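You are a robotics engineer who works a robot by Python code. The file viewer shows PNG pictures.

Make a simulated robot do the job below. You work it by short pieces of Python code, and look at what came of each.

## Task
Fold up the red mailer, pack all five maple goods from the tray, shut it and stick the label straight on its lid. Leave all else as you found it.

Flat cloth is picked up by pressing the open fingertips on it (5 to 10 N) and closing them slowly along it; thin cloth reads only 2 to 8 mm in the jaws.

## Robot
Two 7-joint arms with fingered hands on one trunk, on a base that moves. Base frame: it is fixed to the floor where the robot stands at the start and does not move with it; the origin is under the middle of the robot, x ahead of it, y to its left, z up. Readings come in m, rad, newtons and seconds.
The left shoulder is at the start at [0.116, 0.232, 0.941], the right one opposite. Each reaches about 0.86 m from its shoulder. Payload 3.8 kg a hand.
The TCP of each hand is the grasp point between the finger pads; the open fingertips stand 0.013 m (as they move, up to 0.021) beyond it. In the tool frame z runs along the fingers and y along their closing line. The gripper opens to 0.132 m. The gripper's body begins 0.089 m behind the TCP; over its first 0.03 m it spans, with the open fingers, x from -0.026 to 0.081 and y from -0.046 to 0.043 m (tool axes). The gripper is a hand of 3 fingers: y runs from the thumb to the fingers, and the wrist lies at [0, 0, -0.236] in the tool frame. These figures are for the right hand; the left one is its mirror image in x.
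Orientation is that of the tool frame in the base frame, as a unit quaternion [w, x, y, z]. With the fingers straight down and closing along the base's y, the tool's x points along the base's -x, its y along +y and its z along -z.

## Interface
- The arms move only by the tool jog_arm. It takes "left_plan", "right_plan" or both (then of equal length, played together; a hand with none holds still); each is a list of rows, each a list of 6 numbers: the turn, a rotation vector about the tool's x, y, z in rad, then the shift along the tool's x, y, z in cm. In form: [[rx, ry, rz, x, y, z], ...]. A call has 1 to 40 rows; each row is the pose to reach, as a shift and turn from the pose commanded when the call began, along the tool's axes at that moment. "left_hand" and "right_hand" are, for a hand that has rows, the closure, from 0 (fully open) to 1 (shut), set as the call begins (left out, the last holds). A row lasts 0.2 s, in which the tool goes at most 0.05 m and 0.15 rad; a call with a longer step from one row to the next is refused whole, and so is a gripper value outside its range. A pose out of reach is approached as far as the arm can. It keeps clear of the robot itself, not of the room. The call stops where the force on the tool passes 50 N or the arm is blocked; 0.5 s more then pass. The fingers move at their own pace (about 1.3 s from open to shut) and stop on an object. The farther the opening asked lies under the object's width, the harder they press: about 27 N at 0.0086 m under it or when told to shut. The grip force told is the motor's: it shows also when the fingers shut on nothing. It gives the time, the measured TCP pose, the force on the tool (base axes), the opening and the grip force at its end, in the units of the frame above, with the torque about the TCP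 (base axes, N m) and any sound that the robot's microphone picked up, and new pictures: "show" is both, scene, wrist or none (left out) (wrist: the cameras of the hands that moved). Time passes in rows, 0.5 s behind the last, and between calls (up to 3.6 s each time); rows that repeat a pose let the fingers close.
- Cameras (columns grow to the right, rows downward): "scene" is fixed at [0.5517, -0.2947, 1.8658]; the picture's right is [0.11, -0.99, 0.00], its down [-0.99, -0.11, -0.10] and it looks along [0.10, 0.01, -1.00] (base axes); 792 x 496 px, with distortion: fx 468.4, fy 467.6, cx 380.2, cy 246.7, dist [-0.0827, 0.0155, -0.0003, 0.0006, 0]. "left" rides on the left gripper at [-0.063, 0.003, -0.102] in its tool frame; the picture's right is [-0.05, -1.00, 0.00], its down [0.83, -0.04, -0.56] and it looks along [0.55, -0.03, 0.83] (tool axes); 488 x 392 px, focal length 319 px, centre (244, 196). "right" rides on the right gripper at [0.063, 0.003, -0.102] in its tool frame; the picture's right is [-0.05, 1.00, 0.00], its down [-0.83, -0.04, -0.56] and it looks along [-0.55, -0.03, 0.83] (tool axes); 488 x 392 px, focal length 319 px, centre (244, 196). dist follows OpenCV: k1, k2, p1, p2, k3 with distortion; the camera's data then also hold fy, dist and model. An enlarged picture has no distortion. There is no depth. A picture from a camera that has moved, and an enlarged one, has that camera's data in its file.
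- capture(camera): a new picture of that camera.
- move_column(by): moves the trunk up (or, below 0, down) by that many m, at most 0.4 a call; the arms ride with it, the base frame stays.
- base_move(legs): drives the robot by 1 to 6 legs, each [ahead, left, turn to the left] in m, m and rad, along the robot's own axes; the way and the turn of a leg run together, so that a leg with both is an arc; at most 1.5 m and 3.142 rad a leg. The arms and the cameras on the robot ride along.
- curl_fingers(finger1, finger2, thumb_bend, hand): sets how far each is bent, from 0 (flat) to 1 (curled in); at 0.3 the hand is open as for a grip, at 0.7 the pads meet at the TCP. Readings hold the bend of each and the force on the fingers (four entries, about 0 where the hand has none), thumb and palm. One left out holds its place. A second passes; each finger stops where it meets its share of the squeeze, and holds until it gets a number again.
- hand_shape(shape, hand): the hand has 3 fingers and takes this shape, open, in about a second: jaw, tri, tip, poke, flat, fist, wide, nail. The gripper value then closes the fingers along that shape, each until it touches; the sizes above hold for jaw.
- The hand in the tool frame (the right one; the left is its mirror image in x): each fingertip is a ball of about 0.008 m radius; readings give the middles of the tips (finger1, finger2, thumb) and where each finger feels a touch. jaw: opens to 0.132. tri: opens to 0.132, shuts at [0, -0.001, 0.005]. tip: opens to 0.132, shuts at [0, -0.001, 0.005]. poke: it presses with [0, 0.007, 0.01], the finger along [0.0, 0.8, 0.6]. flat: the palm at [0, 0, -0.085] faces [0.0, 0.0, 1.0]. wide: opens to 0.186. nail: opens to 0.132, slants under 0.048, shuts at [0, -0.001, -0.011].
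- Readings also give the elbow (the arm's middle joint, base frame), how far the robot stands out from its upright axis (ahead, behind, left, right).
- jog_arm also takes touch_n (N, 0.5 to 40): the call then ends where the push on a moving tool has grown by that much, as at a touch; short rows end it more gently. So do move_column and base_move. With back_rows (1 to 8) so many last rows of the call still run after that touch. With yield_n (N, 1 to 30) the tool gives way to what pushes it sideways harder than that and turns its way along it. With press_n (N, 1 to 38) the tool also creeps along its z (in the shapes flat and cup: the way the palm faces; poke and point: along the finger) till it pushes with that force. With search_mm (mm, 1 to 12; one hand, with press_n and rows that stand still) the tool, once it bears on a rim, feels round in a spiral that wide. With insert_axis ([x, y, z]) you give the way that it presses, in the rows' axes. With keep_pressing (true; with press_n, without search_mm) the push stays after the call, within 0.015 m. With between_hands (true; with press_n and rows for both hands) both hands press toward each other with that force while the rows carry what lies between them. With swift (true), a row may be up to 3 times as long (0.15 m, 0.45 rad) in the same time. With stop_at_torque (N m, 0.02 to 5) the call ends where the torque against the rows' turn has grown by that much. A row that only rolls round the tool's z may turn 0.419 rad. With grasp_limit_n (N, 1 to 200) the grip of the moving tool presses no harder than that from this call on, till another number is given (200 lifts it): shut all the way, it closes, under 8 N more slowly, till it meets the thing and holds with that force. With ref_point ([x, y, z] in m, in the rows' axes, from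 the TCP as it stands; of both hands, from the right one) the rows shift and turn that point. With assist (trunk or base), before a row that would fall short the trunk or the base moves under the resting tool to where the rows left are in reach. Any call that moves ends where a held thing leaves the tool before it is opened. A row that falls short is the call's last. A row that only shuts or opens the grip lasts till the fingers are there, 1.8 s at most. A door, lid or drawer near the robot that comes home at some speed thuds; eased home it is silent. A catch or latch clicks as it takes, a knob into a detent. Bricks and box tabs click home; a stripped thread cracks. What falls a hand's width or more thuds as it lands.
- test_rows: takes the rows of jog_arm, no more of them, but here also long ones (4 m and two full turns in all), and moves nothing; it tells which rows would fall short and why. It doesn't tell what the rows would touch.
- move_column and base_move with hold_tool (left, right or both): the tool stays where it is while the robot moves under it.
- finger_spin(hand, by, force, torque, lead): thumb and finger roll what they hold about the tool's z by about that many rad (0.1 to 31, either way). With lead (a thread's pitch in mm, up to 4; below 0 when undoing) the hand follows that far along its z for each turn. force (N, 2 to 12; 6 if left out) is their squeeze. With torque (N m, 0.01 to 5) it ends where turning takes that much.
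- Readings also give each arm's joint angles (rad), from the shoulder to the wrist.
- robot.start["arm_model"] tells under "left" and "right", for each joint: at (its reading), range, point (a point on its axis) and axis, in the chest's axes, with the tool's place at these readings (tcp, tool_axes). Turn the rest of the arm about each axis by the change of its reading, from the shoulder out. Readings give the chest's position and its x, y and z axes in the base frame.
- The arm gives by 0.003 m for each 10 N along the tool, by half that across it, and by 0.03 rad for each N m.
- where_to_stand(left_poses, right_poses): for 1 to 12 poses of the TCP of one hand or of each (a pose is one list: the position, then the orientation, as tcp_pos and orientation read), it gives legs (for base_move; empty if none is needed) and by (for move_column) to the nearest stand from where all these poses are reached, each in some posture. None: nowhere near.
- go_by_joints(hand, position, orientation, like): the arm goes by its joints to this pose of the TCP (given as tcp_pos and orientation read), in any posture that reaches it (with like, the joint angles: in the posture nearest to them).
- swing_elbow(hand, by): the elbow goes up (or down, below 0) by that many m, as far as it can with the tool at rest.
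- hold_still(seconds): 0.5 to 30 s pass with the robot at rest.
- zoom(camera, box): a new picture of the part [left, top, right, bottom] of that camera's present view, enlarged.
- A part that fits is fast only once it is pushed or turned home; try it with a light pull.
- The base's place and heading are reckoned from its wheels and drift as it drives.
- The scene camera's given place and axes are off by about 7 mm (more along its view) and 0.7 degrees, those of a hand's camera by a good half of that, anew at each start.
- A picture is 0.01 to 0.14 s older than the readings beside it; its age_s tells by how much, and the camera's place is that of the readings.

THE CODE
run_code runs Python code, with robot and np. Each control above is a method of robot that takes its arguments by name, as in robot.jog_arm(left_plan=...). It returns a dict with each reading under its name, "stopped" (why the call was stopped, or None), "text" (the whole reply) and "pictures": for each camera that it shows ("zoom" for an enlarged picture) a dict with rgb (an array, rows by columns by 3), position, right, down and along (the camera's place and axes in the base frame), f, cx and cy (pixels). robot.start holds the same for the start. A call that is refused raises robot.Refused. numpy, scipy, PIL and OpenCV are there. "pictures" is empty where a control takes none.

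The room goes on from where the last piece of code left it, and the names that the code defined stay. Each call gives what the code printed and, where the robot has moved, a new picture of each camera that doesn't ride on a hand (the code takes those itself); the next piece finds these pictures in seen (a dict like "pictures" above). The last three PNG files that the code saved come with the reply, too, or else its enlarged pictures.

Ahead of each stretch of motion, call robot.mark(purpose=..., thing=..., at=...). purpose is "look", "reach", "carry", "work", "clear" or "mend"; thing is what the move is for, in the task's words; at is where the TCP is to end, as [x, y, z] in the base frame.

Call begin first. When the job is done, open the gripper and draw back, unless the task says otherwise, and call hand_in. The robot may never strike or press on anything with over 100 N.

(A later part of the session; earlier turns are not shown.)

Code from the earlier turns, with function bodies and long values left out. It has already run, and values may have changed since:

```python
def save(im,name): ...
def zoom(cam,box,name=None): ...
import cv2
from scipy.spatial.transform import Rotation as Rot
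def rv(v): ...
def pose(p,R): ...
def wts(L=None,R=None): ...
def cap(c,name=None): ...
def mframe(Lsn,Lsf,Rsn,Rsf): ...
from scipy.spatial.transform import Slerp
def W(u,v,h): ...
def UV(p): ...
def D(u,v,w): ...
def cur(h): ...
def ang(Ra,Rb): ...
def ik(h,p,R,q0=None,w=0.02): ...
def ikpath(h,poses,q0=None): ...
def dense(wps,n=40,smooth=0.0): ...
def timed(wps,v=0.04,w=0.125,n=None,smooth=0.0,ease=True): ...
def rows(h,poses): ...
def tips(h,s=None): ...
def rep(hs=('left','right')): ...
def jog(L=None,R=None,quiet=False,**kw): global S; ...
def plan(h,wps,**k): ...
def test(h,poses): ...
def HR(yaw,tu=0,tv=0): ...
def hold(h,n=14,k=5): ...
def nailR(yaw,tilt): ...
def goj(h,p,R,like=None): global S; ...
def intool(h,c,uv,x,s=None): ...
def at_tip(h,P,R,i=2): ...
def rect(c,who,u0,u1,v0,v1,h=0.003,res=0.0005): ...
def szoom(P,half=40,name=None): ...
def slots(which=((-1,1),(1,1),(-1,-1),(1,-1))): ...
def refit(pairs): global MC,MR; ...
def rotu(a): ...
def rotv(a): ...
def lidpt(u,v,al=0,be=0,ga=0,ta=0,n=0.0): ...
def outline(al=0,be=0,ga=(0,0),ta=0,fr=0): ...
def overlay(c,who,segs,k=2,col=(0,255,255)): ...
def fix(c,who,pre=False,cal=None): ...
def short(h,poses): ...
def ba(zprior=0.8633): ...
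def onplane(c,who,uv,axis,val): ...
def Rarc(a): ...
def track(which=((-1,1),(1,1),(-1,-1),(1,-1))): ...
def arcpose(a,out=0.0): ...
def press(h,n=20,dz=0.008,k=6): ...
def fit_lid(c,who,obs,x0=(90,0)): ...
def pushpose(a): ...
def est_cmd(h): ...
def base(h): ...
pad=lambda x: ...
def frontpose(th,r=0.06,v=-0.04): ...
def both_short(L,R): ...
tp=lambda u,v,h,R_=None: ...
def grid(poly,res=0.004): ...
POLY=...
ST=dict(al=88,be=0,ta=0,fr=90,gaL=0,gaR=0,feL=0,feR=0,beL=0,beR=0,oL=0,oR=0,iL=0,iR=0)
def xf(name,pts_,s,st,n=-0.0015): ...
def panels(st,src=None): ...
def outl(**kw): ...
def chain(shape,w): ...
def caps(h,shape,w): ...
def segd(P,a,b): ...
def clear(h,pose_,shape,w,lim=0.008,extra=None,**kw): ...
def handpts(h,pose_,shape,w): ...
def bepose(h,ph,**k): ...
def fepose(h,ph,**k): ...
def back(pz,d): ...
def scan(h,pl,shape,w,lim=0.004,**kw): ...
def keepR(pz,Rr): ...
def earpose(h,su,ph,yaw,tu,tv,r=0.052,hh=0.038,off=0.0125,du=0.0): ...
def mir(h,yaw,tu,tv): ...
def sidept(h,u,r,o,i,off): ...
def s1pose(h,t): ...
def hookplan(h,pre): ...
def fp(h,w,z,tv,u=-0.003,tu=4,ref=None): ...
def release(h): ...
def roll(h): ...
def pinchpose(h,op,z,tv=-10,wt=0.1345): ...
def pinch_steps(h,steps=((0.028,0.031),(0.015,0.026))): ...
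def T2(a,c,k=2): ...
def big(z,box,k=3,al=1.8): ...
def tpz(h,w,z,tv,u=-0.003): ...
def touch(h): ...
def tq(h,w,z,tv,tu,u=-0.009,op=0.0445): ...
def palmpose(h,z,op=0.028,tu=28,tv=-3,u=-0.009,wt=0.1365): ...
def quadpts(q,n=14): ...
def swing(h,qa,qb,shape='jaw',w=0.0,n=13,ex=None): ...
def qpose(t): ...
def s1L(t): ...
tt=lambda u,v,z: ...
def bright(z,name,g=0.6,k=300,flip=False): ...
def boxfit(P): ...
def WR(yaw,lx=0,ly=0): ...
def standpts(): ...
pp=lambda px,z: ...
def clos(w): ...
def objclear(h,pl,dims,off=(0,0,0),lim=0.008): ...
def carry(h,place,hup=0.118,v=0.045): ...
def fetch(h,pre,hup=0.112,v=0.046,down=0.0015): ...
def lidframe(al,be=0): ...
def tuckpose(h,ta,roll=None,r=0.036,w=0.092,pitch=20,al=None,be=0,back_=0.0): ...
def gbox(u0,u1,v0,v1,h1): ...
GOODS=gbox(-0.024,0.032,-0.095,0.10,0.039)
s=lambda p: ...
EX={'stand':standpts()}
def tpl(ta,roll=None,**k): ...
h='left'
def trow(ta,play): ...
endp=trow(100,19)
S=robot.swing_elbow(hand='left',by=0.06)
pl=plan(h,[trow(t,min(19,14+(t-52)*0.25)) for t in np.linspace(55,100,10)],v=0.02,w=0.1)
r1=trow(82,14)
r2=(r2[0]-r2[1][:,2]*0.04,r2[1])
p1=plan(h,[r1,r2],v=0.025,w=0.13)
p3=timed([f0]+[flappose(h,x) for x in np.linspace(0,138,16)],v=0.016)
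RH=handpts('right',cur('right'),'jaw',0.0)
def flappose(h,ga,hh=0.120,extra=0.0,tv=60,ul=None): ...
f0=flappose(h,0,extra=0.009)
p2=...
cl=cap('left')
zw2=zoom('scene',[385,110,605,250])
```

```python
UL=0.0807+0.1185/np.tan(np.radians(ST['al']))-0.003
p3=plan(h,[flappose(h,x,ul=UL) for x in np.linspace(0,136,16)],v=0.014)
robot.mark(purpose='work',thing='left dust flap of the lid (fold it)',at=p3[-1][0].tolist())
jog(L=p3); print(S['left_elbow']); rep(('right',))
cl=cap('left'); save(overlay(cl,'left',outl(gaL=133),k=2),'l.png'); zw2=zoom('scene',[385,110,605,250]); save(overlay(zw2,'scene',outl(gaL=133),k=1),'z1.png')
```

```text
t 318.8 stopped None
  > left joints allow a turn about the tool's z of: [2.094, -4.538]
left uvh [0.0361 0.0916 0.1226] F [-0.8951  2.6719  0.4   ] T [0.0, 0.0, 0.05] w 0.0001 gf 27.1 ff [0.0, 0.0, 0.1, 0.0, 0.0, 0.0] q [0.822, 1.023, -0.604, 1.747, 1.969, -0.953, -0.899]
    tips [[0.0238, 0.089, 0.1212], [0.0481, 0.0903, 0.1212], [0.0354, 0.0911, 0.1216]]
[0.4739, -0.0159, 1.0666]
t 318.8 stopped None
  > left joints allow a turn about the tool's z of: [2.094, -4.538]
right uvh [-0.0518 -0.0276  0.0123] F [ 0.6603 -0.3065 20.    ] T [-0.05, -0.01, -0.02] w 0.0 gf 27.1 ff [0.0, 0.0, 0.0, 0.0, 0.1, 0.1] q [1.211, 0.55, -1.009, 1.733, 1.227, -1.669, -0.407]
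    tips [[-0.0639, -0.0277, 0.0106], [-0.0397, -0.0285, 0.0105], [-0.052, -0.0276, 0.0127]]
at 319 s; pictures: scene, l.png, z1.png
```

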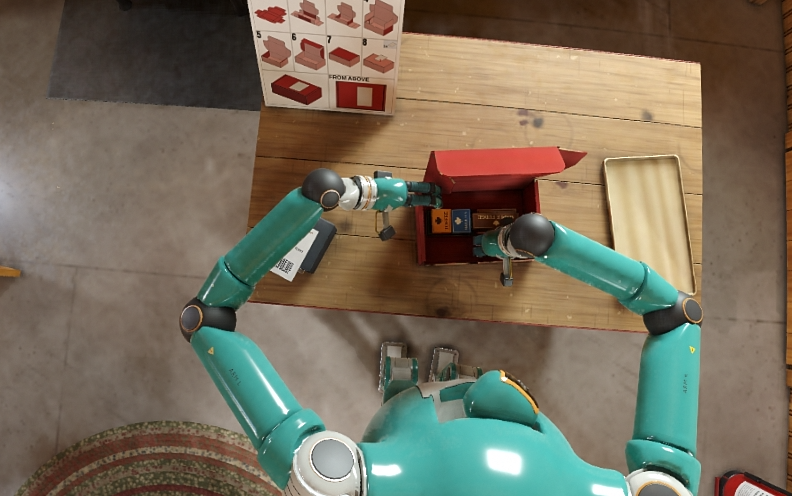

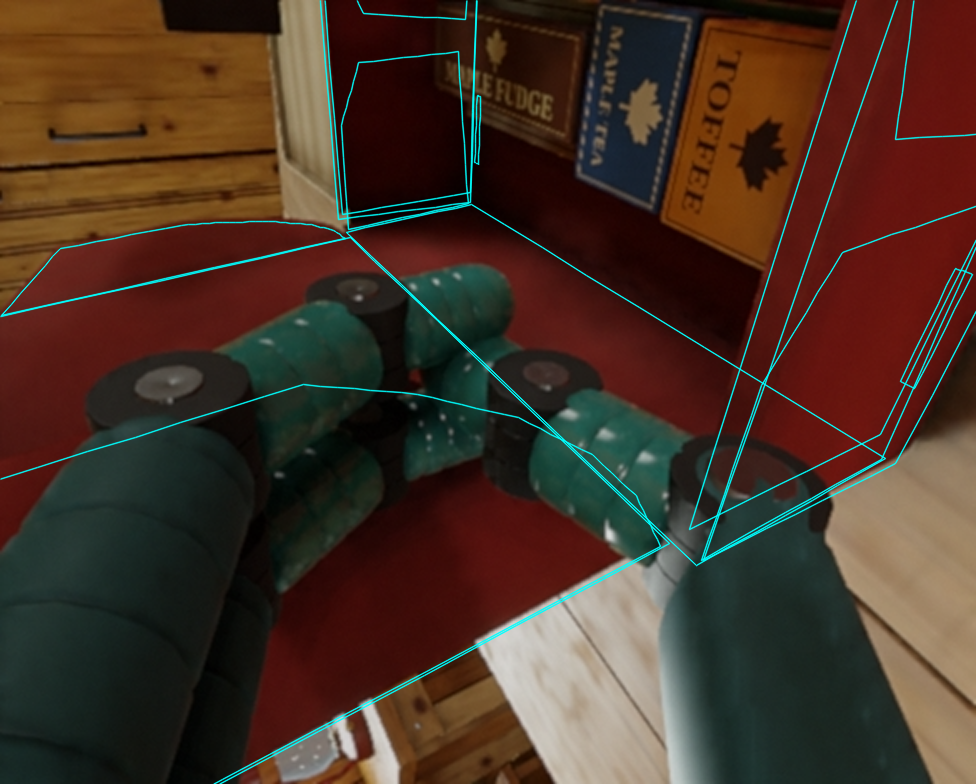

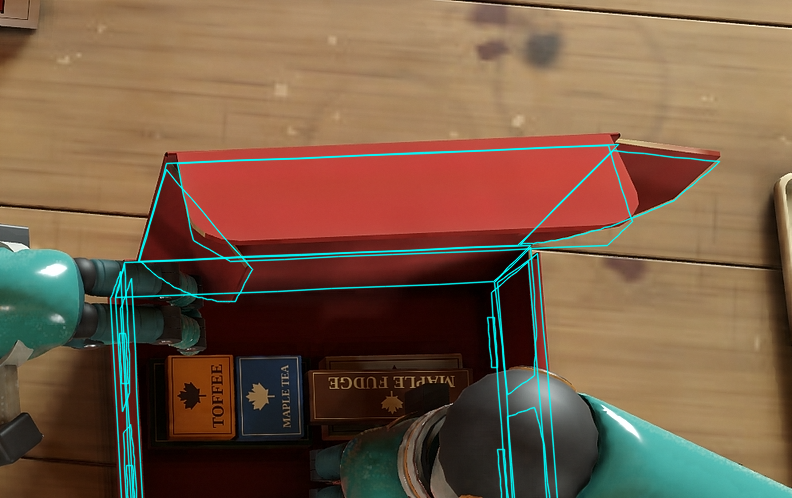

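```python
zw3=zoom('scene',[410,140,490,215]); bright(zw3,'z1.png',g=0.55,k=330)
c=dict(zw3); c['rgb']=np.clip((zw3['rgb']/255.)**0.55*330,0,255).astype(np.uint8)
im=overlay(c,'scene',[panels(dict(ST,gaL=g_,be=-2),POLY)['dustL'] for g_ in (120,133)],k=1); save(cv2.resize(im,None,fx=1.6,fy=1.6),'z2.png')
```

```text
at 319 s; pictures: z1.png, z2.png
```

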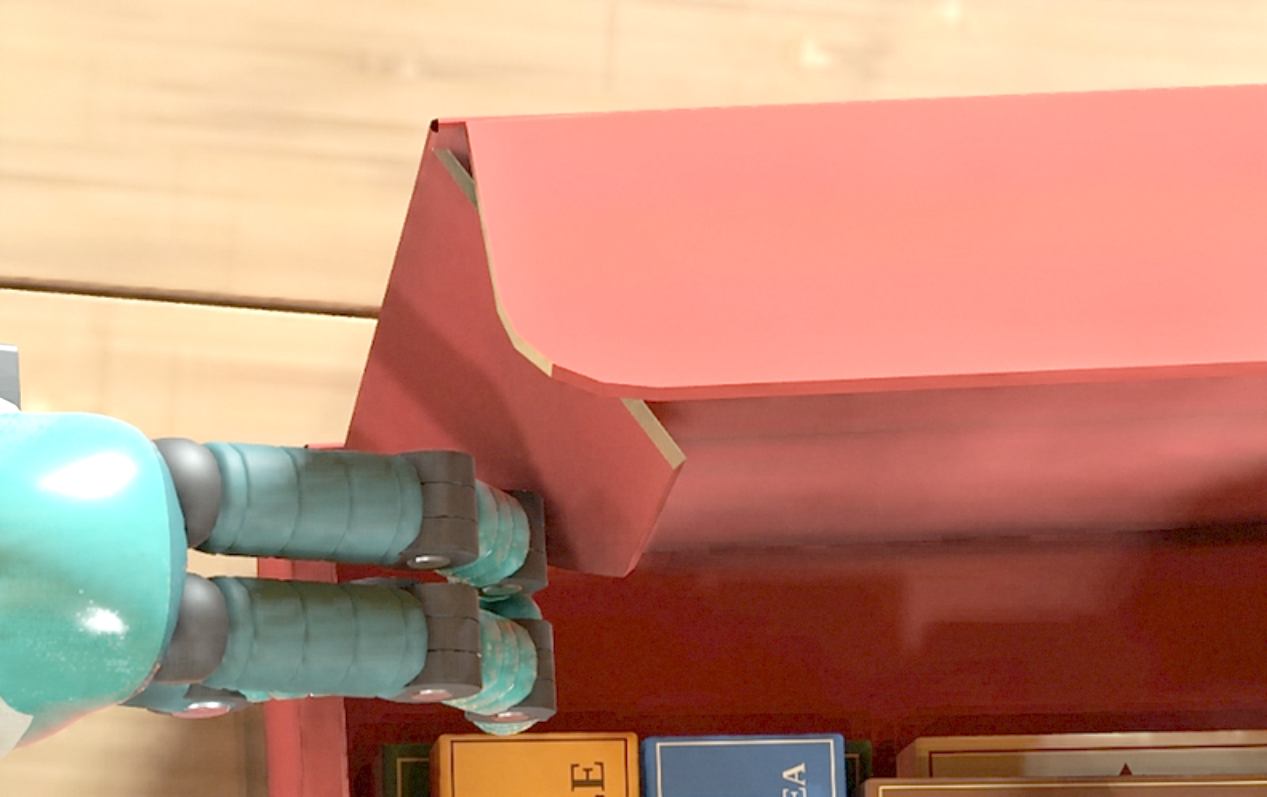

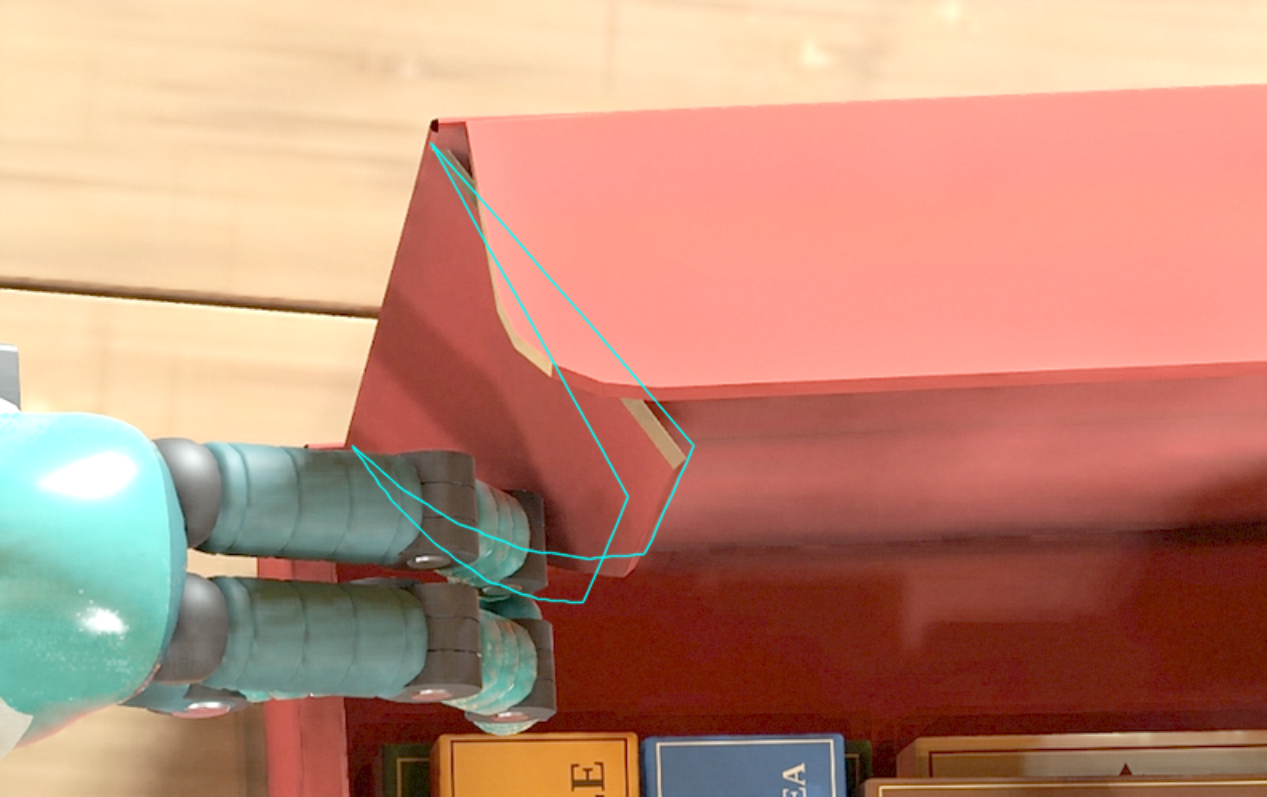

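```python
ST.update(gaL=88,ta=64)
def flapR(ga,hh=0.120,extra=0.0):
    t=np.radians(ga); d=np.array([-np.sin(t),np.cos(t)]); n=np.array([np.cos(t),np.sin(t)])
    rc=np.interp(ga,[0,70,110],[0.041,0.038,0.050]); u0=0.0807+(hh-0.0015)/np.tan(np.radians(ST['al']))-0.001
    c=np.array([u0,0.112])+rc*d+(0.0105+0.012*abs(np.cos(t))+extra+np.interp(ga,[0,45],[0.012,0]))*n
    Rr=mir('right',0,np.interp(ga,[0,90],[10,0]),np.interp(ga,[0,90],[53,60])); return (W(c[0],-c[1],hh)-Rr@np.array([0,-0.001,0.002]),Rr)
f0=flapR(0,extra=0.010); p,R=base('right'); sl=Slerp([0,1],Rot.from_matrix([R,f0[1]])); pc=cur('right')[0]
PR_=plan('right',[(pc+[0,0,0.075],R),(W(-0.035,-0.14,0.13),sl(0.4).as_matrix()),(W(0.05,-0.215,0.145),sl(0.8).as_matrix()),(W(0.135,-0.215,0.145),f0[1]),f0],v=0.04,smooth=0.015)
HOLDL=(W(-0.054,0.035,0.019),mir('left',0,0,4)); pL,RL=base('left'); sl=Slerp([0,1],Rot.from_matrix([RL,HOLDL[1]]))
PL_=plan('left',[flappose('left',108,ul=UL,extra=0.002),(W(0.0,0.135,0.122),sl(0.15).as_matrix()),(W(-0.045,0.07,0.115),sl(0.8).as_matrix()),(HOLDL[0]+[0,0,0.07],HOLDL[1]),HOLDL],v=0.026,smooth=0.012)
print(len(PL_),len(PR_),both_short(PL_,PR_))
print('R'); scan('right',PR_,'jaw',0.0,lim=0.004,extra={'goods':GOODS}); print('L'); scan('left',PL_,'jaw',0.0,lim=0.003,extra=dict(EX,goods=GOODS))
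def handsep(PL_,PR_,wl=0.0,wr=0.0):
    n=max(len(PL_),len(PR_)); out=[]
    for i in range(n):
        a=handpts('left',PL_[min(i,len(PL_)-1)],'jaw',wl); b=handpts('right',PR_[min(i,len(PR_)-1)],'jaw',wr); out.append(round(float(cKDTree(a).query(b)[0].min()),3))
    return out
from scipy.spatial import cKDTree
print(handsep(PL_,PR_))
for x in (0,30,60,90,115,136): print(x,clear('right',flapR(x),'jaw',0.0,lim=0.006,gaR=x))
```

```text
14 13 False
R
 row 12 {'dustR': (0.0032, 'f1p')}
L
 row 0 {'dustL': (-0.0111, 'f2m')}
 row 1 {'dustL': (-0.0097, 'f2d')}
[0.097, 0.098, 0.115, 0.15, 0.178, 0.2, 0.214, 0.231, 0.239, 0.234, 0.235, 0.211, 0.202, 0.205]
0 {'dustR': (-0.0067, 'f1p')}
30 {'dustR': (-0.0017, 'f1m')}
60 {'dustR': (-0.0067, 'f1d')}
90 {'dustR': (-0.0065, 'f2d')}
115 {'dustR': (-0.0053, 'f2d')}
136 {'dustR': (-0.0039, 'f2d')}
at 319 s; pictures: scene
```

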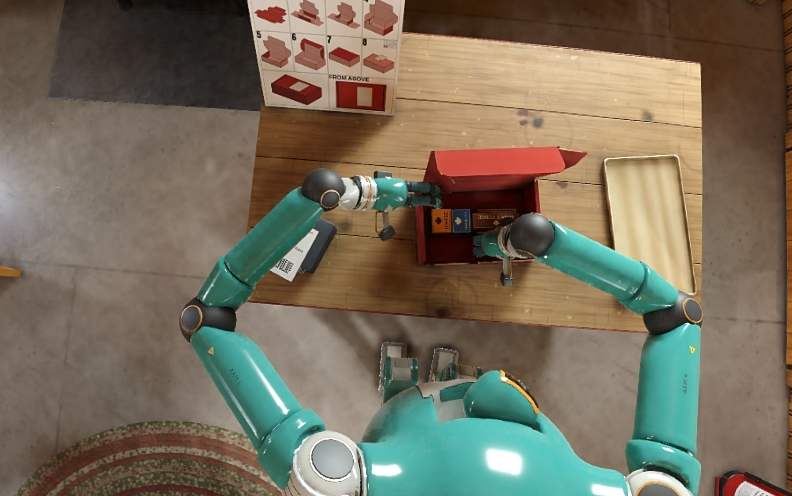

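```python
robot.mark(purpose='clear',thing='left dust flap of the lid',at=PL_[3][0].tolist())
jog(L=PL_[:4])
zw3=zoom('scene',[410,140,490,215]); c=dict(zw3); c['rgb']=np.clip((zw3['rgb']/255.)**0.55*330,0,255).astype(np.uint8)
im=overlay(c,'scene',[panels(dict(ST,gaL=g_),POLY)['dustL'] for g_ in (80,90)],k=1); save(cv2.resize(im,None,fx=1.6,fy=1.6),'z2.png')
```

```text
t 320.1 stopped None
  > left joints allow a turn about the tool's z of: [2.269, -3.84]
left uvh [-0.0097  0.1251  0.1214] F [-0.1509  0.3275  0.1   ] T [-0.01, -0.01, 0.04] w 0.0001 gf 26.9 ff [0.1, 0.1, 0.0, 0.0, 0.0, 0.0] q [0.874, 1.208, -0.675, 1.976, 1.841, -0.998, -0.649]
    tips [[-0.022, 0.1229, 0.1194], [0.0025, 0.1239, 0.1202], [-0.0104, 0.1249, 0.1203]]
at 320 s; pictures: scene, z2.png
```

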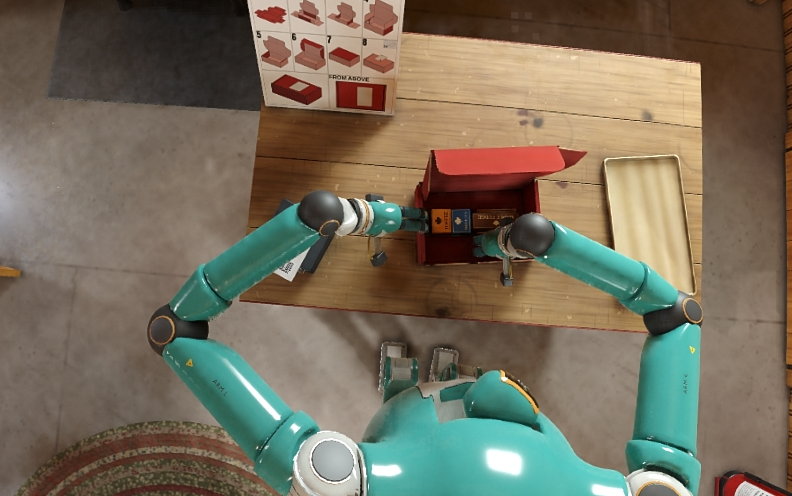

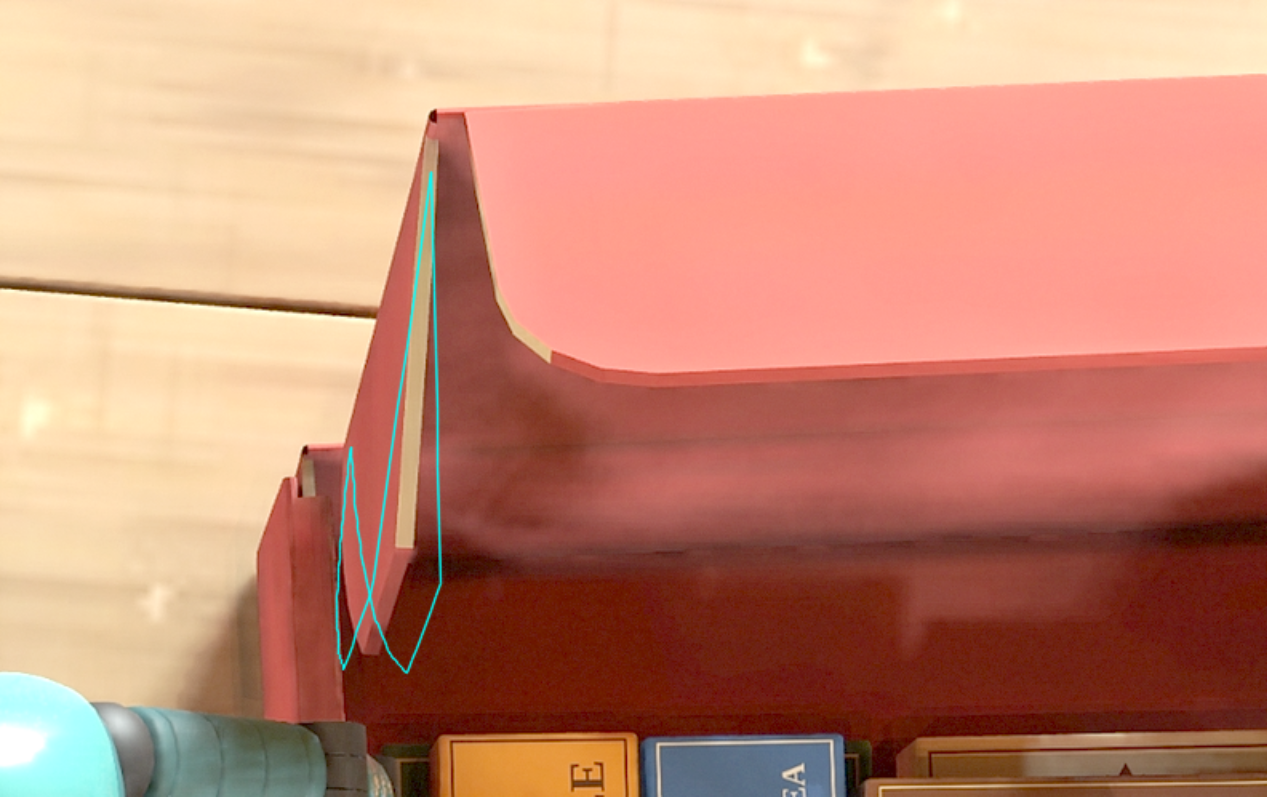

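```python
ST.update(gaL=85,al=85,be=-2)
f0=flapR(0,extra=0.013); p,R=base('right'); sl=Slerp([0,1],Rot.from_matrix([R,f0[1]])); pc=cur('right')[0]
PR_=plan('right',[(pc+[0,0,0.075],R),(W(-0.035,-0.14,0.13),sl(0.4).as_matrix()),(W(0.05,-0.215,0.145),sl(0.8).as_matrix()),(W(0.138,-0.215,0.145),f0[1]),f0],v=0.04,smooth=0.015)
pL,RL=base('left'); sl=Slerp([0,1],Rot.from_matrix([RL,HOLDL[1]]))
PL_=plan('left',[(W(-0.045,0.075,0.115),sl(0.75).as_matrix()),(HOLDL[0]+[0,0,0.07],HOLDL[1]),HOLDL],v=0.02,w=0.11,smooth=0.012,n=len(PR_))
print(len(PL_),len(PR_),both_short(PL_,PR_),handsep(PL_,PR_)); scan('right',PR_,'jaw',0.0,lim=0.003)
robot.mark(purpose='reach',thing='right dust flap of the lid (left hand holds the mailer down)',at=f0[0].tolist())
jog(L=PL_,R=PR_)
if not S['stopped'] and abs(S['left_ft_force'][2])<3:
    robot.mark(purpose='work',thing='mailer base (hold it down)',at=HOLDL[0].tolist()); press('left',20,dz=0.007,k=4)
cr=cap('right'); save(overlay(cr,'right',outl(),k=2),'r.png'); zw2=zoom('scene',[385,110,645,285]); save(overlay(zw2,'scene',outl(),k=1),'z1.png')
```

```text
TEST right hand would fall short: row 11 (row 11: the arm is stretched; short by 0.005 m and 0.0 rad; another posture of the arm reaches the last pose; with assist the robot looks for a place from which the rows are in reach)
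left fingertips at the last pose, as now bent (base frame): [[0.653, -0.464, 0.875], [0.677, -0.46, 0.876], [0.665, -0.461, 0.878]]
right fingertips at the last pose, as now bent (base frame): [[0.874, -0.618, 0.976], [0.898, -0.616, 0.977], [0.886, -0.619, 0.977]]
13 13 True [0.097, 0.078, 0.079, 0.105, 0.131, 0.158, 0.174, 0.191, 0.208, 0.229, 0.241, 0.218, 0.207]
 row 12 {'dustR': (0.0016, 'f1p')}
t 325.9 stopped None
  > right hand out of reach, approached as far as the arm can: row 11 (row 11: the arm is stretched; short by 0.007 m and 0.017 rad)
  > left joints allow a turn about the tool's z of: [2.967, -3.142]
  > right joints allow a turn about the tool's z of: [4.887, -1.222]
left uvh [-0.0561  0.0355  0.0431] F [ 0.5095  0.021  -0.3   ] T [-0.02, -0.02, -0.01] w 0.0001 gf 27.0 ff [0.1, 0.1, 0.0, 0.0, 0.1, 0.0] q [1.388, 0.682, -1.178, 1.85, 1.396, -1.541, 0.014]
    tips [[-0.068, 0.0338, 0.0392], [-0.0446, 0.0348, 0.0398], [-0.0568, 0.0361, 0.0422]]
right uvh [ 0.1321 -0.2079  0.1389] F [-0.2909 -0.5616  0.4   ] T [-0.02, -0.02, 0.0] w 0.0 gf 26.8 ff [0.1, 0.1, 0.0, 0.1, 0.0, 0.0] q [1.489, 0.552, -0.524, 0.192, 1.761, -1.689, -1.801]
    tips [[0.1211, -0.2052, 0.1369], [0.1446, -0.2061, 0.1376], [0.1323, -0.2086, 0.1382]]
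t 327.3 stopped None
  > left_mean force: [0.18, -0.45, 2.73]
  > right_mean force: [0.05, 0.16, 0.06]
  > left joints allow a turn about the tool's z of: [2.967, -3.142]
left uvh [-0.0556  0.035   0.0154] F [-0.3011 -1.2686  8.1   ] T [0.02, 0.1, -0.02] w 0.0001 gf 27.5 ff [0.0, 0.0, 0.0, 0.0, 0.0, 0.0] q [1.342, 0.665, -1.21, 1.827, 1.342, -1.501, 0.0]
    tips [[-0.0674, 0.0344, 0.0128], [-0.0441, 0.0342, 0.0121], [-0.0563, 0.0355, 0.0145]]
at 328 s; pictures: scene, r.png, z1.png
```

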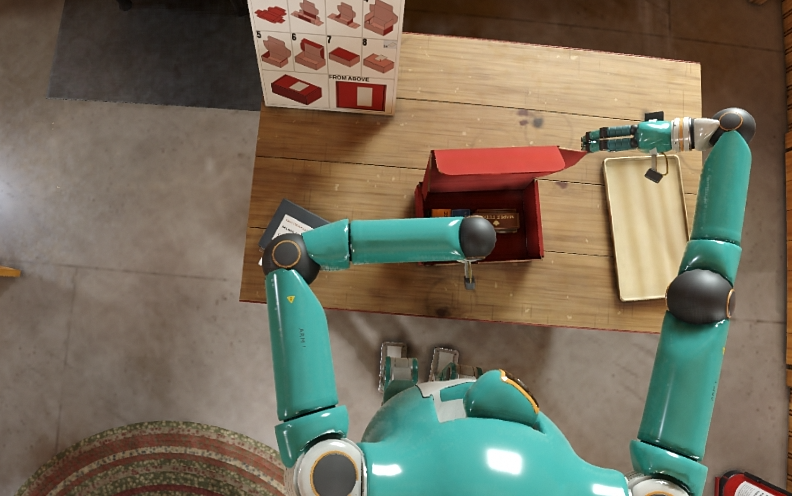

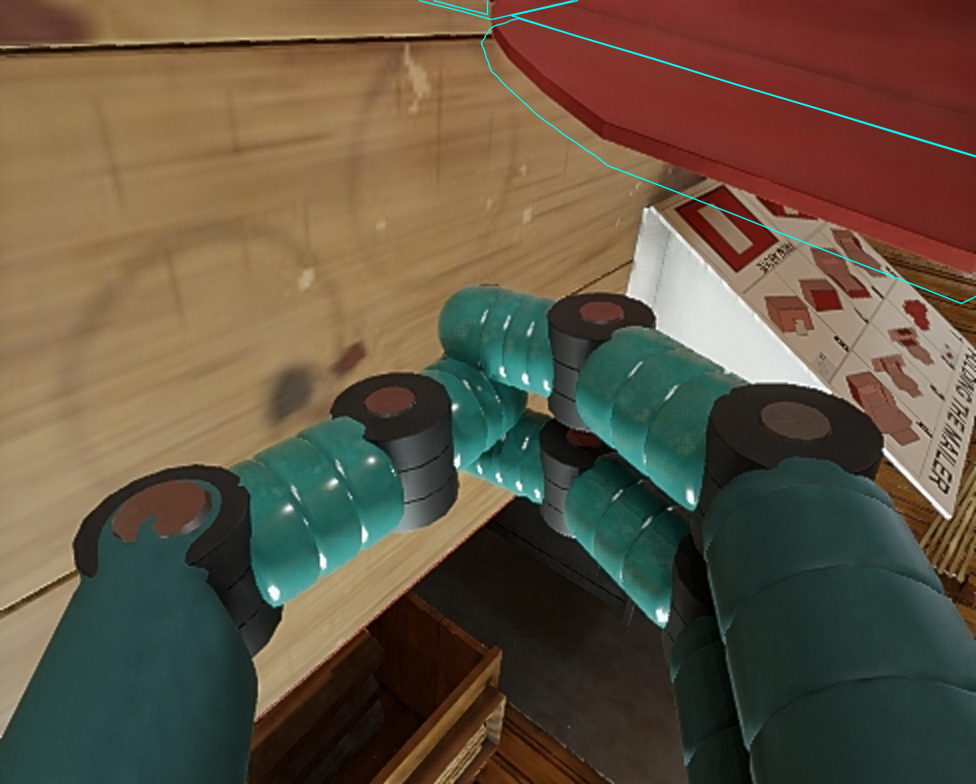

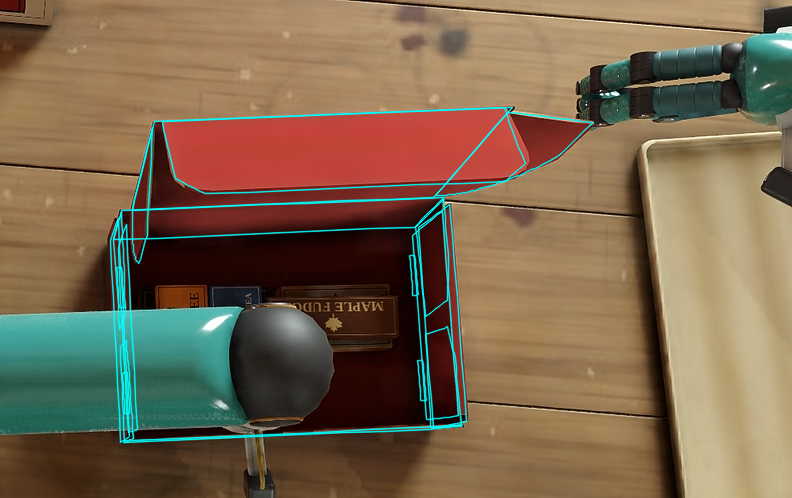

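```python
press('left',20,dz=0.004,k=3)
sh=lambda pz:(pz[0]+D(-0.002,0,0),pz[1])
p3=plan('right',[sh(flapR(0,extra=0.004))],v=0.025,ease=False)
p3=p3+timed([p3[-1]]+[sh(flapR(x)) for x in np.linspace(3,139,16)],v=0.014)
print(len(p3),short('right',p3)); LH=handpts('left',cur('left'),'jaw',0.0); scan('right',p3[:3],'jaw',0.0,lim=0.003); print(clear('right',p3[-1],'jaw',0.0,lim=0.02,extra={'lh':LH},gaR=133))
```

```text
t 328.7 stopped None
  > left joints allow a turn about the tool's z of: [2.967, -3.142]
left uvh [-0.0546  0.0342  0.0136] F [-1.3153  0.0048 21.2   ] T [-0.01, 0.05, 0.02] w 0.0001 gf 26.6 ff [0.0, 0.1, 0.1, 0.1, 0.0, 0.0] q [1.34, 0.663, -1.21, 1.826, 1.337, -1.496, -0.002]
    tips [[-0.0666, 0.0358, 0.0113], [-0.0427, 0.0345, 0.0117], [-0.0543, 0.0336, 0.0122]]
14 False
 row 1 {'dustR': (-0.003, 'f1p')}
 row 2 {'dustR': (-0.0092, 'f1p')}
{'dustR': (-0.006, 'f2d')}
at 329 s; pictures: scene
```

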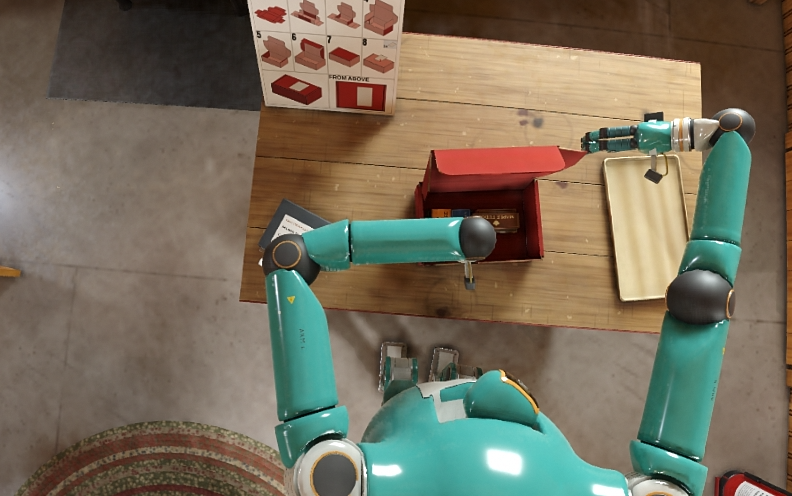

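```python
p3=plan('right',[sh(flapR(0,extra=0.0085))],v=0.022,ease=False)
p3=p3+timed([p3[-1]]+[sh(flapR(x)) for x in np.linspace(3,139,16)],v=0.014)
assert not short('right',p3)
robot.mark(purpose='work',thing='right dust flap of the lid (fold it)',at=p3[-1][0].tolist())
jog(R=p3); rep(('left',))
zw3=zoom('scene',[490,135,590,215]); c=dict(zw3); c['rgb']=np.clip((zw3['rgb']/255.)**0.55*330,0,255).astype(np.uint8)
im=overlay(c,'scene',[panels(dict(ST,gaR=g_,be=-3),POLY)['dustR'] for g_ in (120,135)],k=1); save(cv2.resize(im,None,fx=1.6,fy=1.6),'z2.png')
cr=cap('right'); save(overlay(cr,'right',outl(gaR=133),k=2),'r.png')
```

```text
t 332.1 stopped None
  > right joints allow a turn about the tool's z of: [4.538, -1.745]
right uvh [ 0.0386 -0.0889  0.1221] F [-1.0805 -2.3606 -0.1   ] T [0.01, -0.03, -0.06] w 0.0 gf 27.2 ff [0.1, 0.1, 0.1, 0.0, 0.1, 0.0] q [1.007, 0.691, -0.501, 1.281, 1.941, -1.428, -1.201]
    tips [[0.0277, -0.0855, 0.1214], [0.0504, -0.0891, 0.1172], [0.039, -0.0872, 0.1215]]
t 332.1 stopped None
  > right joints allow a turn about the tool's z of: [4.538, -1.745]
left uvh [-0.0546  0.0343  0.0136] F [-0.707   0.0102 19.8   ] T [0.0, 0.05, 0.04] w 0.0001 gf 26.9 ff [0.0, 0.1, 0.0, 0.0, 0.1, 0.0] q [1.344, 0.665, -1.208, 1.831, 1.337, -1.499, 0.002]
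    tips [[-0.0666, 0.0359, 0.0113], [-0.0427, 0.0346, 0.0117], [-0.0543, 0.0337, 0.0122]]
at 332 s; pictures: scene, z2.png, r.png
```

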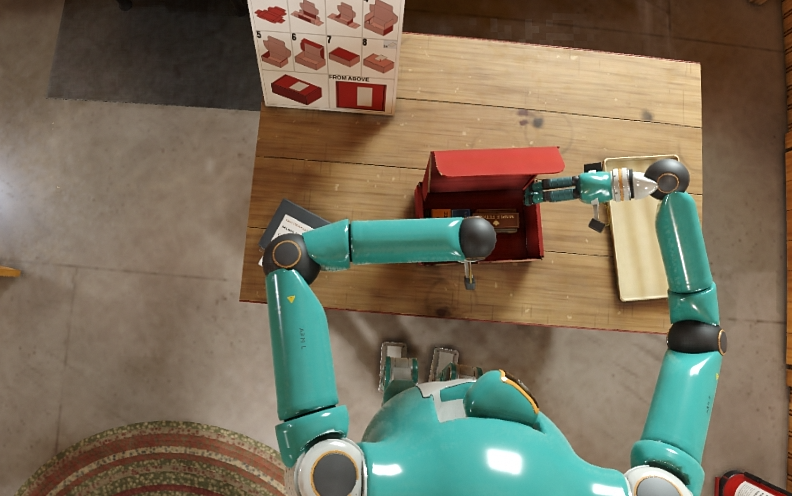

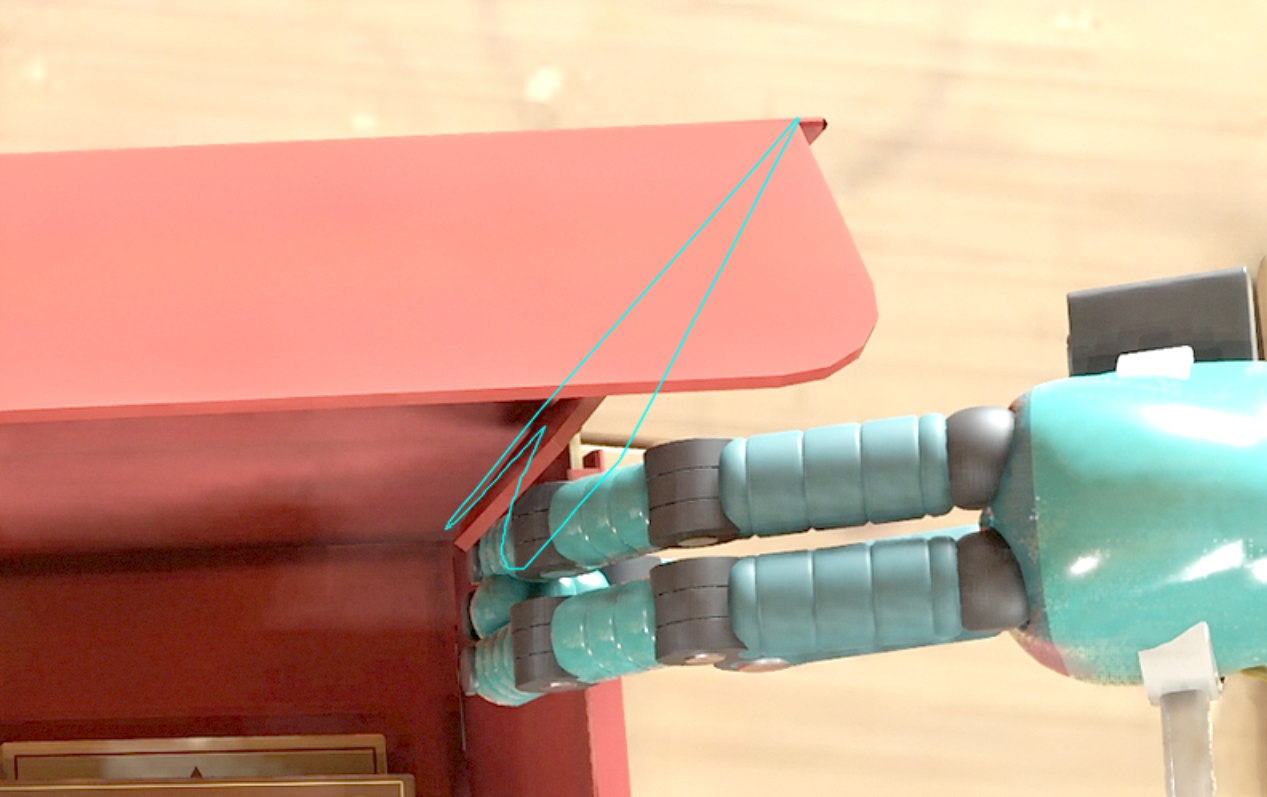

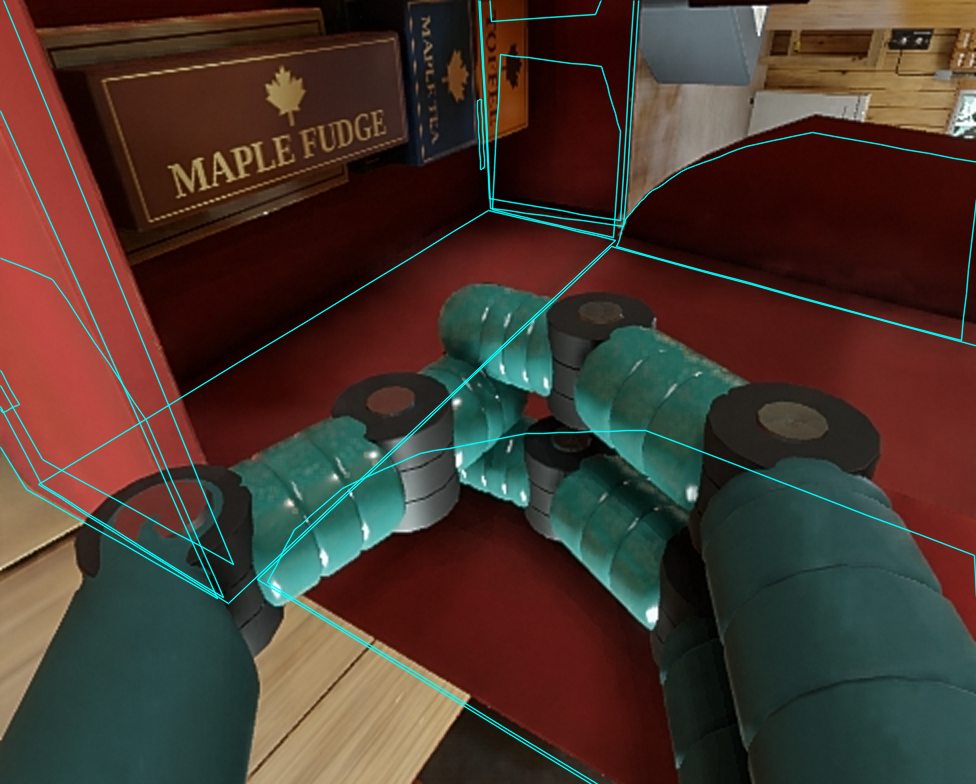

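```python
pl=plan('right',[sh(flapR(112,extra=0.002)),sh(flapR(88,extra=0.008,hh=0.128)),(W(0.06,-0.155,0.15),mir('right',0,4,52))],v=0.022,smooth=0.004)
assert not short('right',pl)
robot.mark(purpose='clear',thing='right dust flap of the lid',at=pl[-1][0].tolist())
jog(R=pl)
zw3=zoom('scene',[490,135,590,215]); c=dict(zw3); c['rgb']=np.clip((zw3['rgb']/255.)**0.55*330,0,255).astype(np.uint8)
im=overlay(c,'scene',[panels(dict(ST,gaR=g_,be=-3),POLY)['dustR'] for g_ in (80,90)],k=1); save(cv2.resize(im,None,fx=1.6,fy=1.6),'z2.png')
cr=cap('right'); save(overlay(cr,'right',outl(gaR=87),k=2),'r.png')
```

```text
t 334.2 stopped None
  > right joints allow a turn about the tool's z of: [4.538, -1.745]
right uvh [ 0.0592 -0.154   0.1482] F [0.5406 0.2185 0.2   ] T [0.02, 0.05, -0.03] w 0.0 gf 27.0 ff [0.1, 0.0, 0.0, 0.0, 0.1, 0.0] q [1.11, 0.777, -0.496, 1.173, 1.895, -1.541, -1.246]
    tips [[0.0483, -0.1505, 0.1466], [0.0708, -0.1555, 0.1452], [0.0596, -0.1524, 0.1474]]
at 334 s; pictures: scene, z2.png, r.png
```

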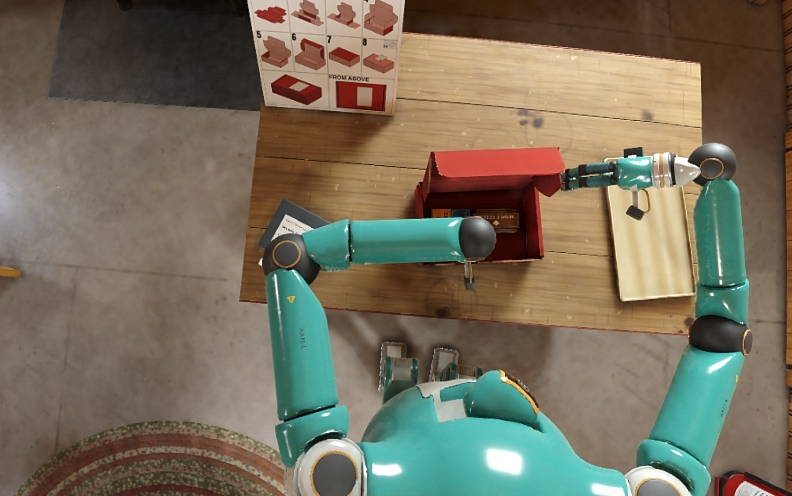

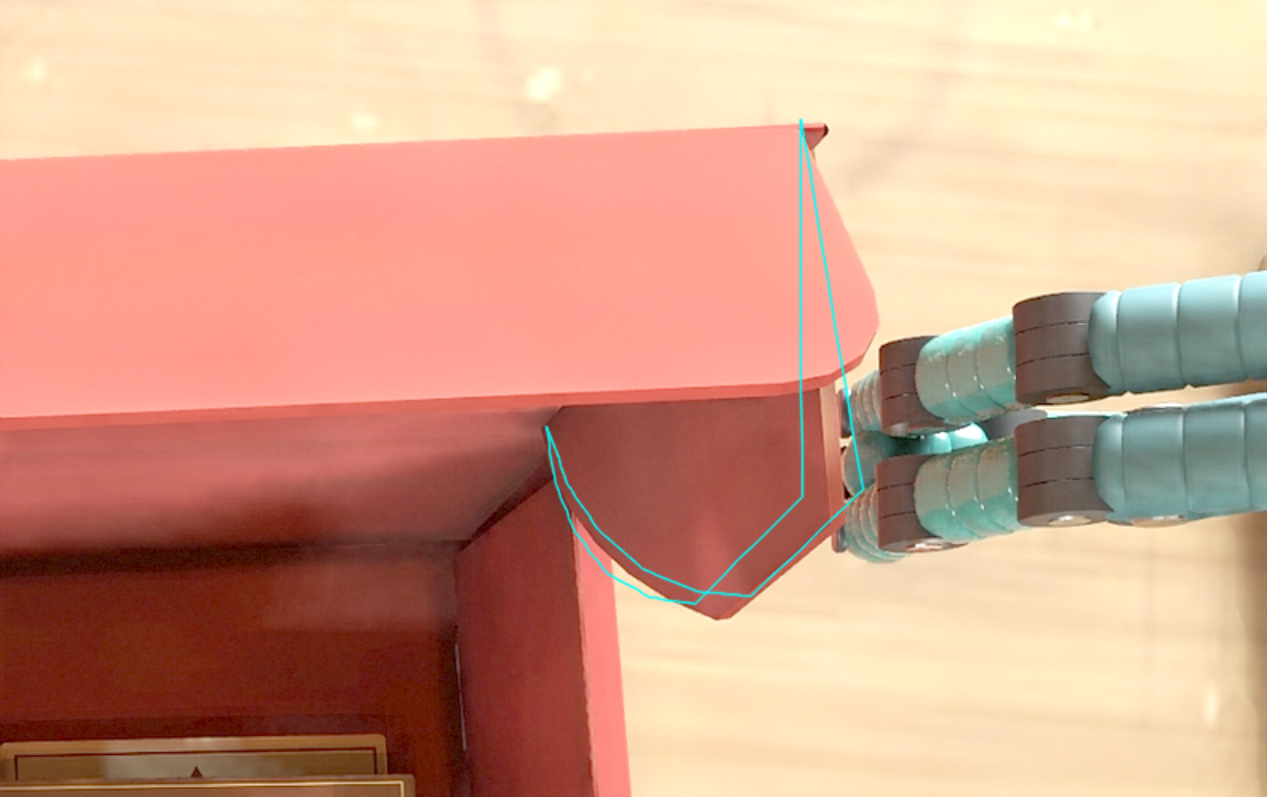

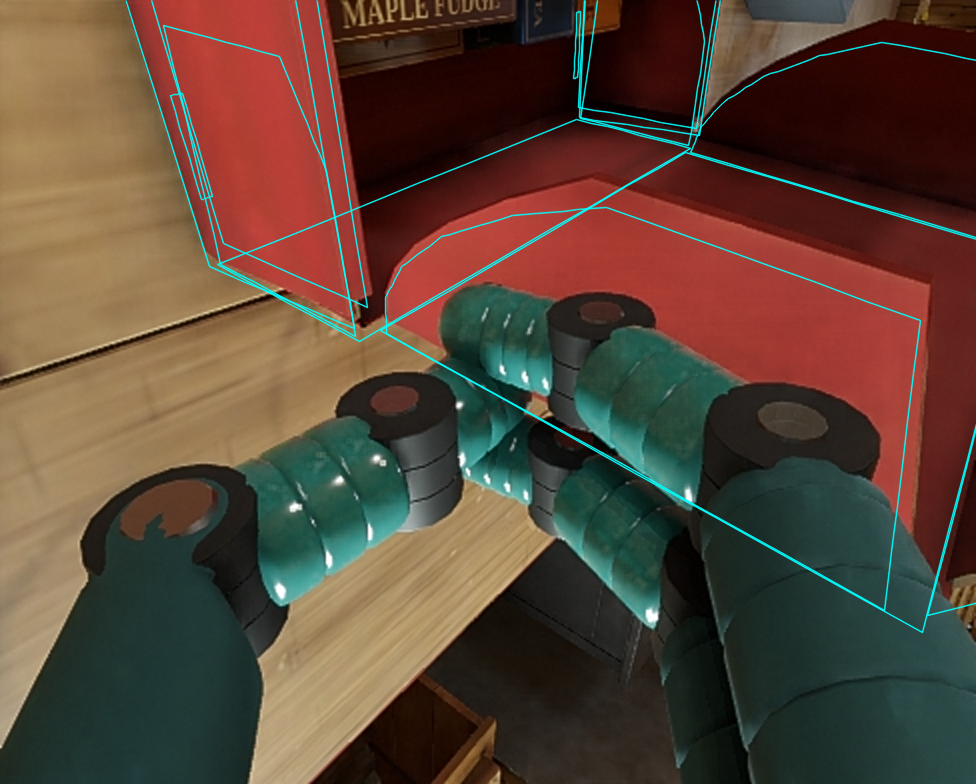

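```python
ST.update(gaR=86,al=85,be=-2)
def Hpt(al): return np.array([0.0807+0.0723*np.cos(np.radians(al)),0.0015+0.0723*np.sin(np.radians(al))])
def Bpose(th,s_=None,v=None,al=None,extra=0.0,tv=None):
    s_=np.interp(th,[33,50,72],[0.05,0.09,0.125]) if s_ is None else s_
    v=np.interp(th,[33,70],[-0.025,-0.06]) if v is None else v
    al=np.interp(th,[30,45,88,97],[87,89,89,85]) if al is None else al
    t=np.radians(th); c=Hpt(al)+s_*np.array([-np.cos(t),np.sin(t)])+(0.0105+0.012*abs(np.sin(t))+extra)*np.array([np.sin(t),np.cos(t)])
    Rr=mir('right',0,0,np.interp(th,[30,90],[36,42]) if tv is None else tv); return (W(c[0]-0.002,v,c[1])-Rr@np.array([0,-0.001,0.002]),Rr)
def stth(th,al=89,**k): return dict(al=al,be=180-th-al,**k)
RA_=mir('left',0,3,48)
def Apose(u,v,z): return (W(u,v,z)-RA_@np.array([0,-0.001,0.002]),RA_)
STOP=Apose(-0.1085,-0.03,0.058)
b0=Bpose(97,extra=0.008)
PR_=plan('right',[(W(0.115,-0.14,0.185),mir('right',0,2,44)),(b0[0]+D(0.002,-0.04,0),b0[1]),b0],v=0.03,smooth=0.015)
pc,Rc=cur('left'); sl=Slerp([0,1],Rot.from_matrix([Rc,RA_]))
PL_=plan('left',[(pc+[0,0,0.078],Rc),(W(-0.112,0.015,0.10),sl(0.55).as_matrix()),(STOP[0]+D(-0.005,0.008,0.012),RA_),STOP],v=0.03,smooth=0.01)
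print(len(PL_),len(PR_),both_short(PL_,PR_),handsep(PL_,PR_))
print('R'); scan('right',PR_,'jaw',0.0,lim=0.004); print('L'); scan('left',PL_,'jaw',0.0,lim=0.003,extra=dict(EX,goods=GOODS))
for th in (97,85,70,60,52,45,40,34,25,15,5,0):
    pz=Bpose(th); print(th,UV(pz[0]).round(3),clear('right',pz,'jaw',0.0,lim=0.008,**stth(th,al=np.interp(th,[30,45,88,97],[87,89,89,85]),ta=64 if th>30 else 100)),'A',clear('left',STOP,'jaw',0.0,lim=0.01,**stth(th)) if th>33 else '')
print([(q.round(2),e) for q,e,a,el in ikpath('right',[b0,Bpose(60),Bpose(30)])],ik('left',*STOP)[:2])
```

```text
11 7 False [0.167, 0.172, 0.181, 0.182, 0.19, 0.193, 0.204, 0.206, 0.207, 0.209, 0.204]
R
 row 3 {'lid': (-0.0047, 'f1m'), 'dustR': (-0.0041, 'f1m'), 'tuck': (0.0006, 'f1m')}
 row 4 {'lid': (0.0006, 'f1m'), 'tuck': (0.0013, 'f1m')}
 row 5 {'lid': (-0.0003, 'f1m'), 'tuck': (0.0005, 'f1m')}
 row 6 {'lid': (-0.0009, 'f1m'), 'tuck': (-0.0001, 'f1m')}
L
 row 10 {'front': (0.002, 'f2d')}
97 [ 0.122 -0.061  0.197] {'lid': (-0.0088, 'f1m'), 'tuck': (-0.008, 'f1m'), 'dustR': (0.0077, 'thp')} A {'front': (0.002, 'f2d')}
85 [ 0.091 -0.061  0.202] {'lid': (-0.003, 'f1d'), 'tuck': (-0.0015, 'f1m')} A {'front': (0.002, 'f2d')}
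70 [ 0.059 -0.061  0.198] {'lid': (-0.0025, 'f1d'), 'tuck': (0.0057, 'f1m')} A {'front': (0.002, 'f2d')}
60 [ 0.045 -0.051  0.178] {'lid': (-0.002, 'f1d')} A {'front': (0.002, 'f2d')}
52 [ 0.038 -0.043  0.162] {'lid': (-0.0018, 'f1d')} A {'front': (0.002, 'f2d'), 'tuck': (-0.0035, 'hand')}
45 [ 0.038 -0.037  0.145] {'lid': (-0.0015, 'f1d')} A {'front': (0.002, 'f2d'), 'tuck': (-0.0186, 'hand')}
40 [ 0.042 -0.032  0.133] {'lid': (-0.0013, 'f1d')} A {'front': (0.002, 'f2d'), 'tuck': (-0.0265, 'hand')}
34 [ 0.048 -0.026  0.119] {'lid': (-0.0012, 'f1d')} A {'tuck': (-0.023, 'palm'), 'front': (0.002, 'f2d'), 'lid': (0.0062, 'conn')}
25 [ 0.044 -0.025  0.111] {'lid': (-0.0028, 'thd')} A 
15 [ 0.038 -0.025  0.102] {'lid': (-0.0045, 'thd')} A 
5 [ 0.034 -0.025  0.092] {'lid': (-0.0067, 'thd')} A 
0 [ 0.032 -0.025  0.086] {'lid': (-0.0076, 'thd')} A 
[(array([ 1.55,  0.5 , -0.74,  0.68,  1.81, -1.59, -1.24]), 0.0), (array([ 1.36,  0.74, -0.79,  1.36,  1.84, -1.44, -0.89]), 0.0), (array([ 1.32,  0.67, -0.89,  1.35,  1.76, -1.35, -0.89]), 0.0)] (array([ 0.9198,  0.8153, -0.9455,  2.19  ,  1.0969, -0.9232, -0.0067]), 0.0)
at 334 s; pictures: scene
```

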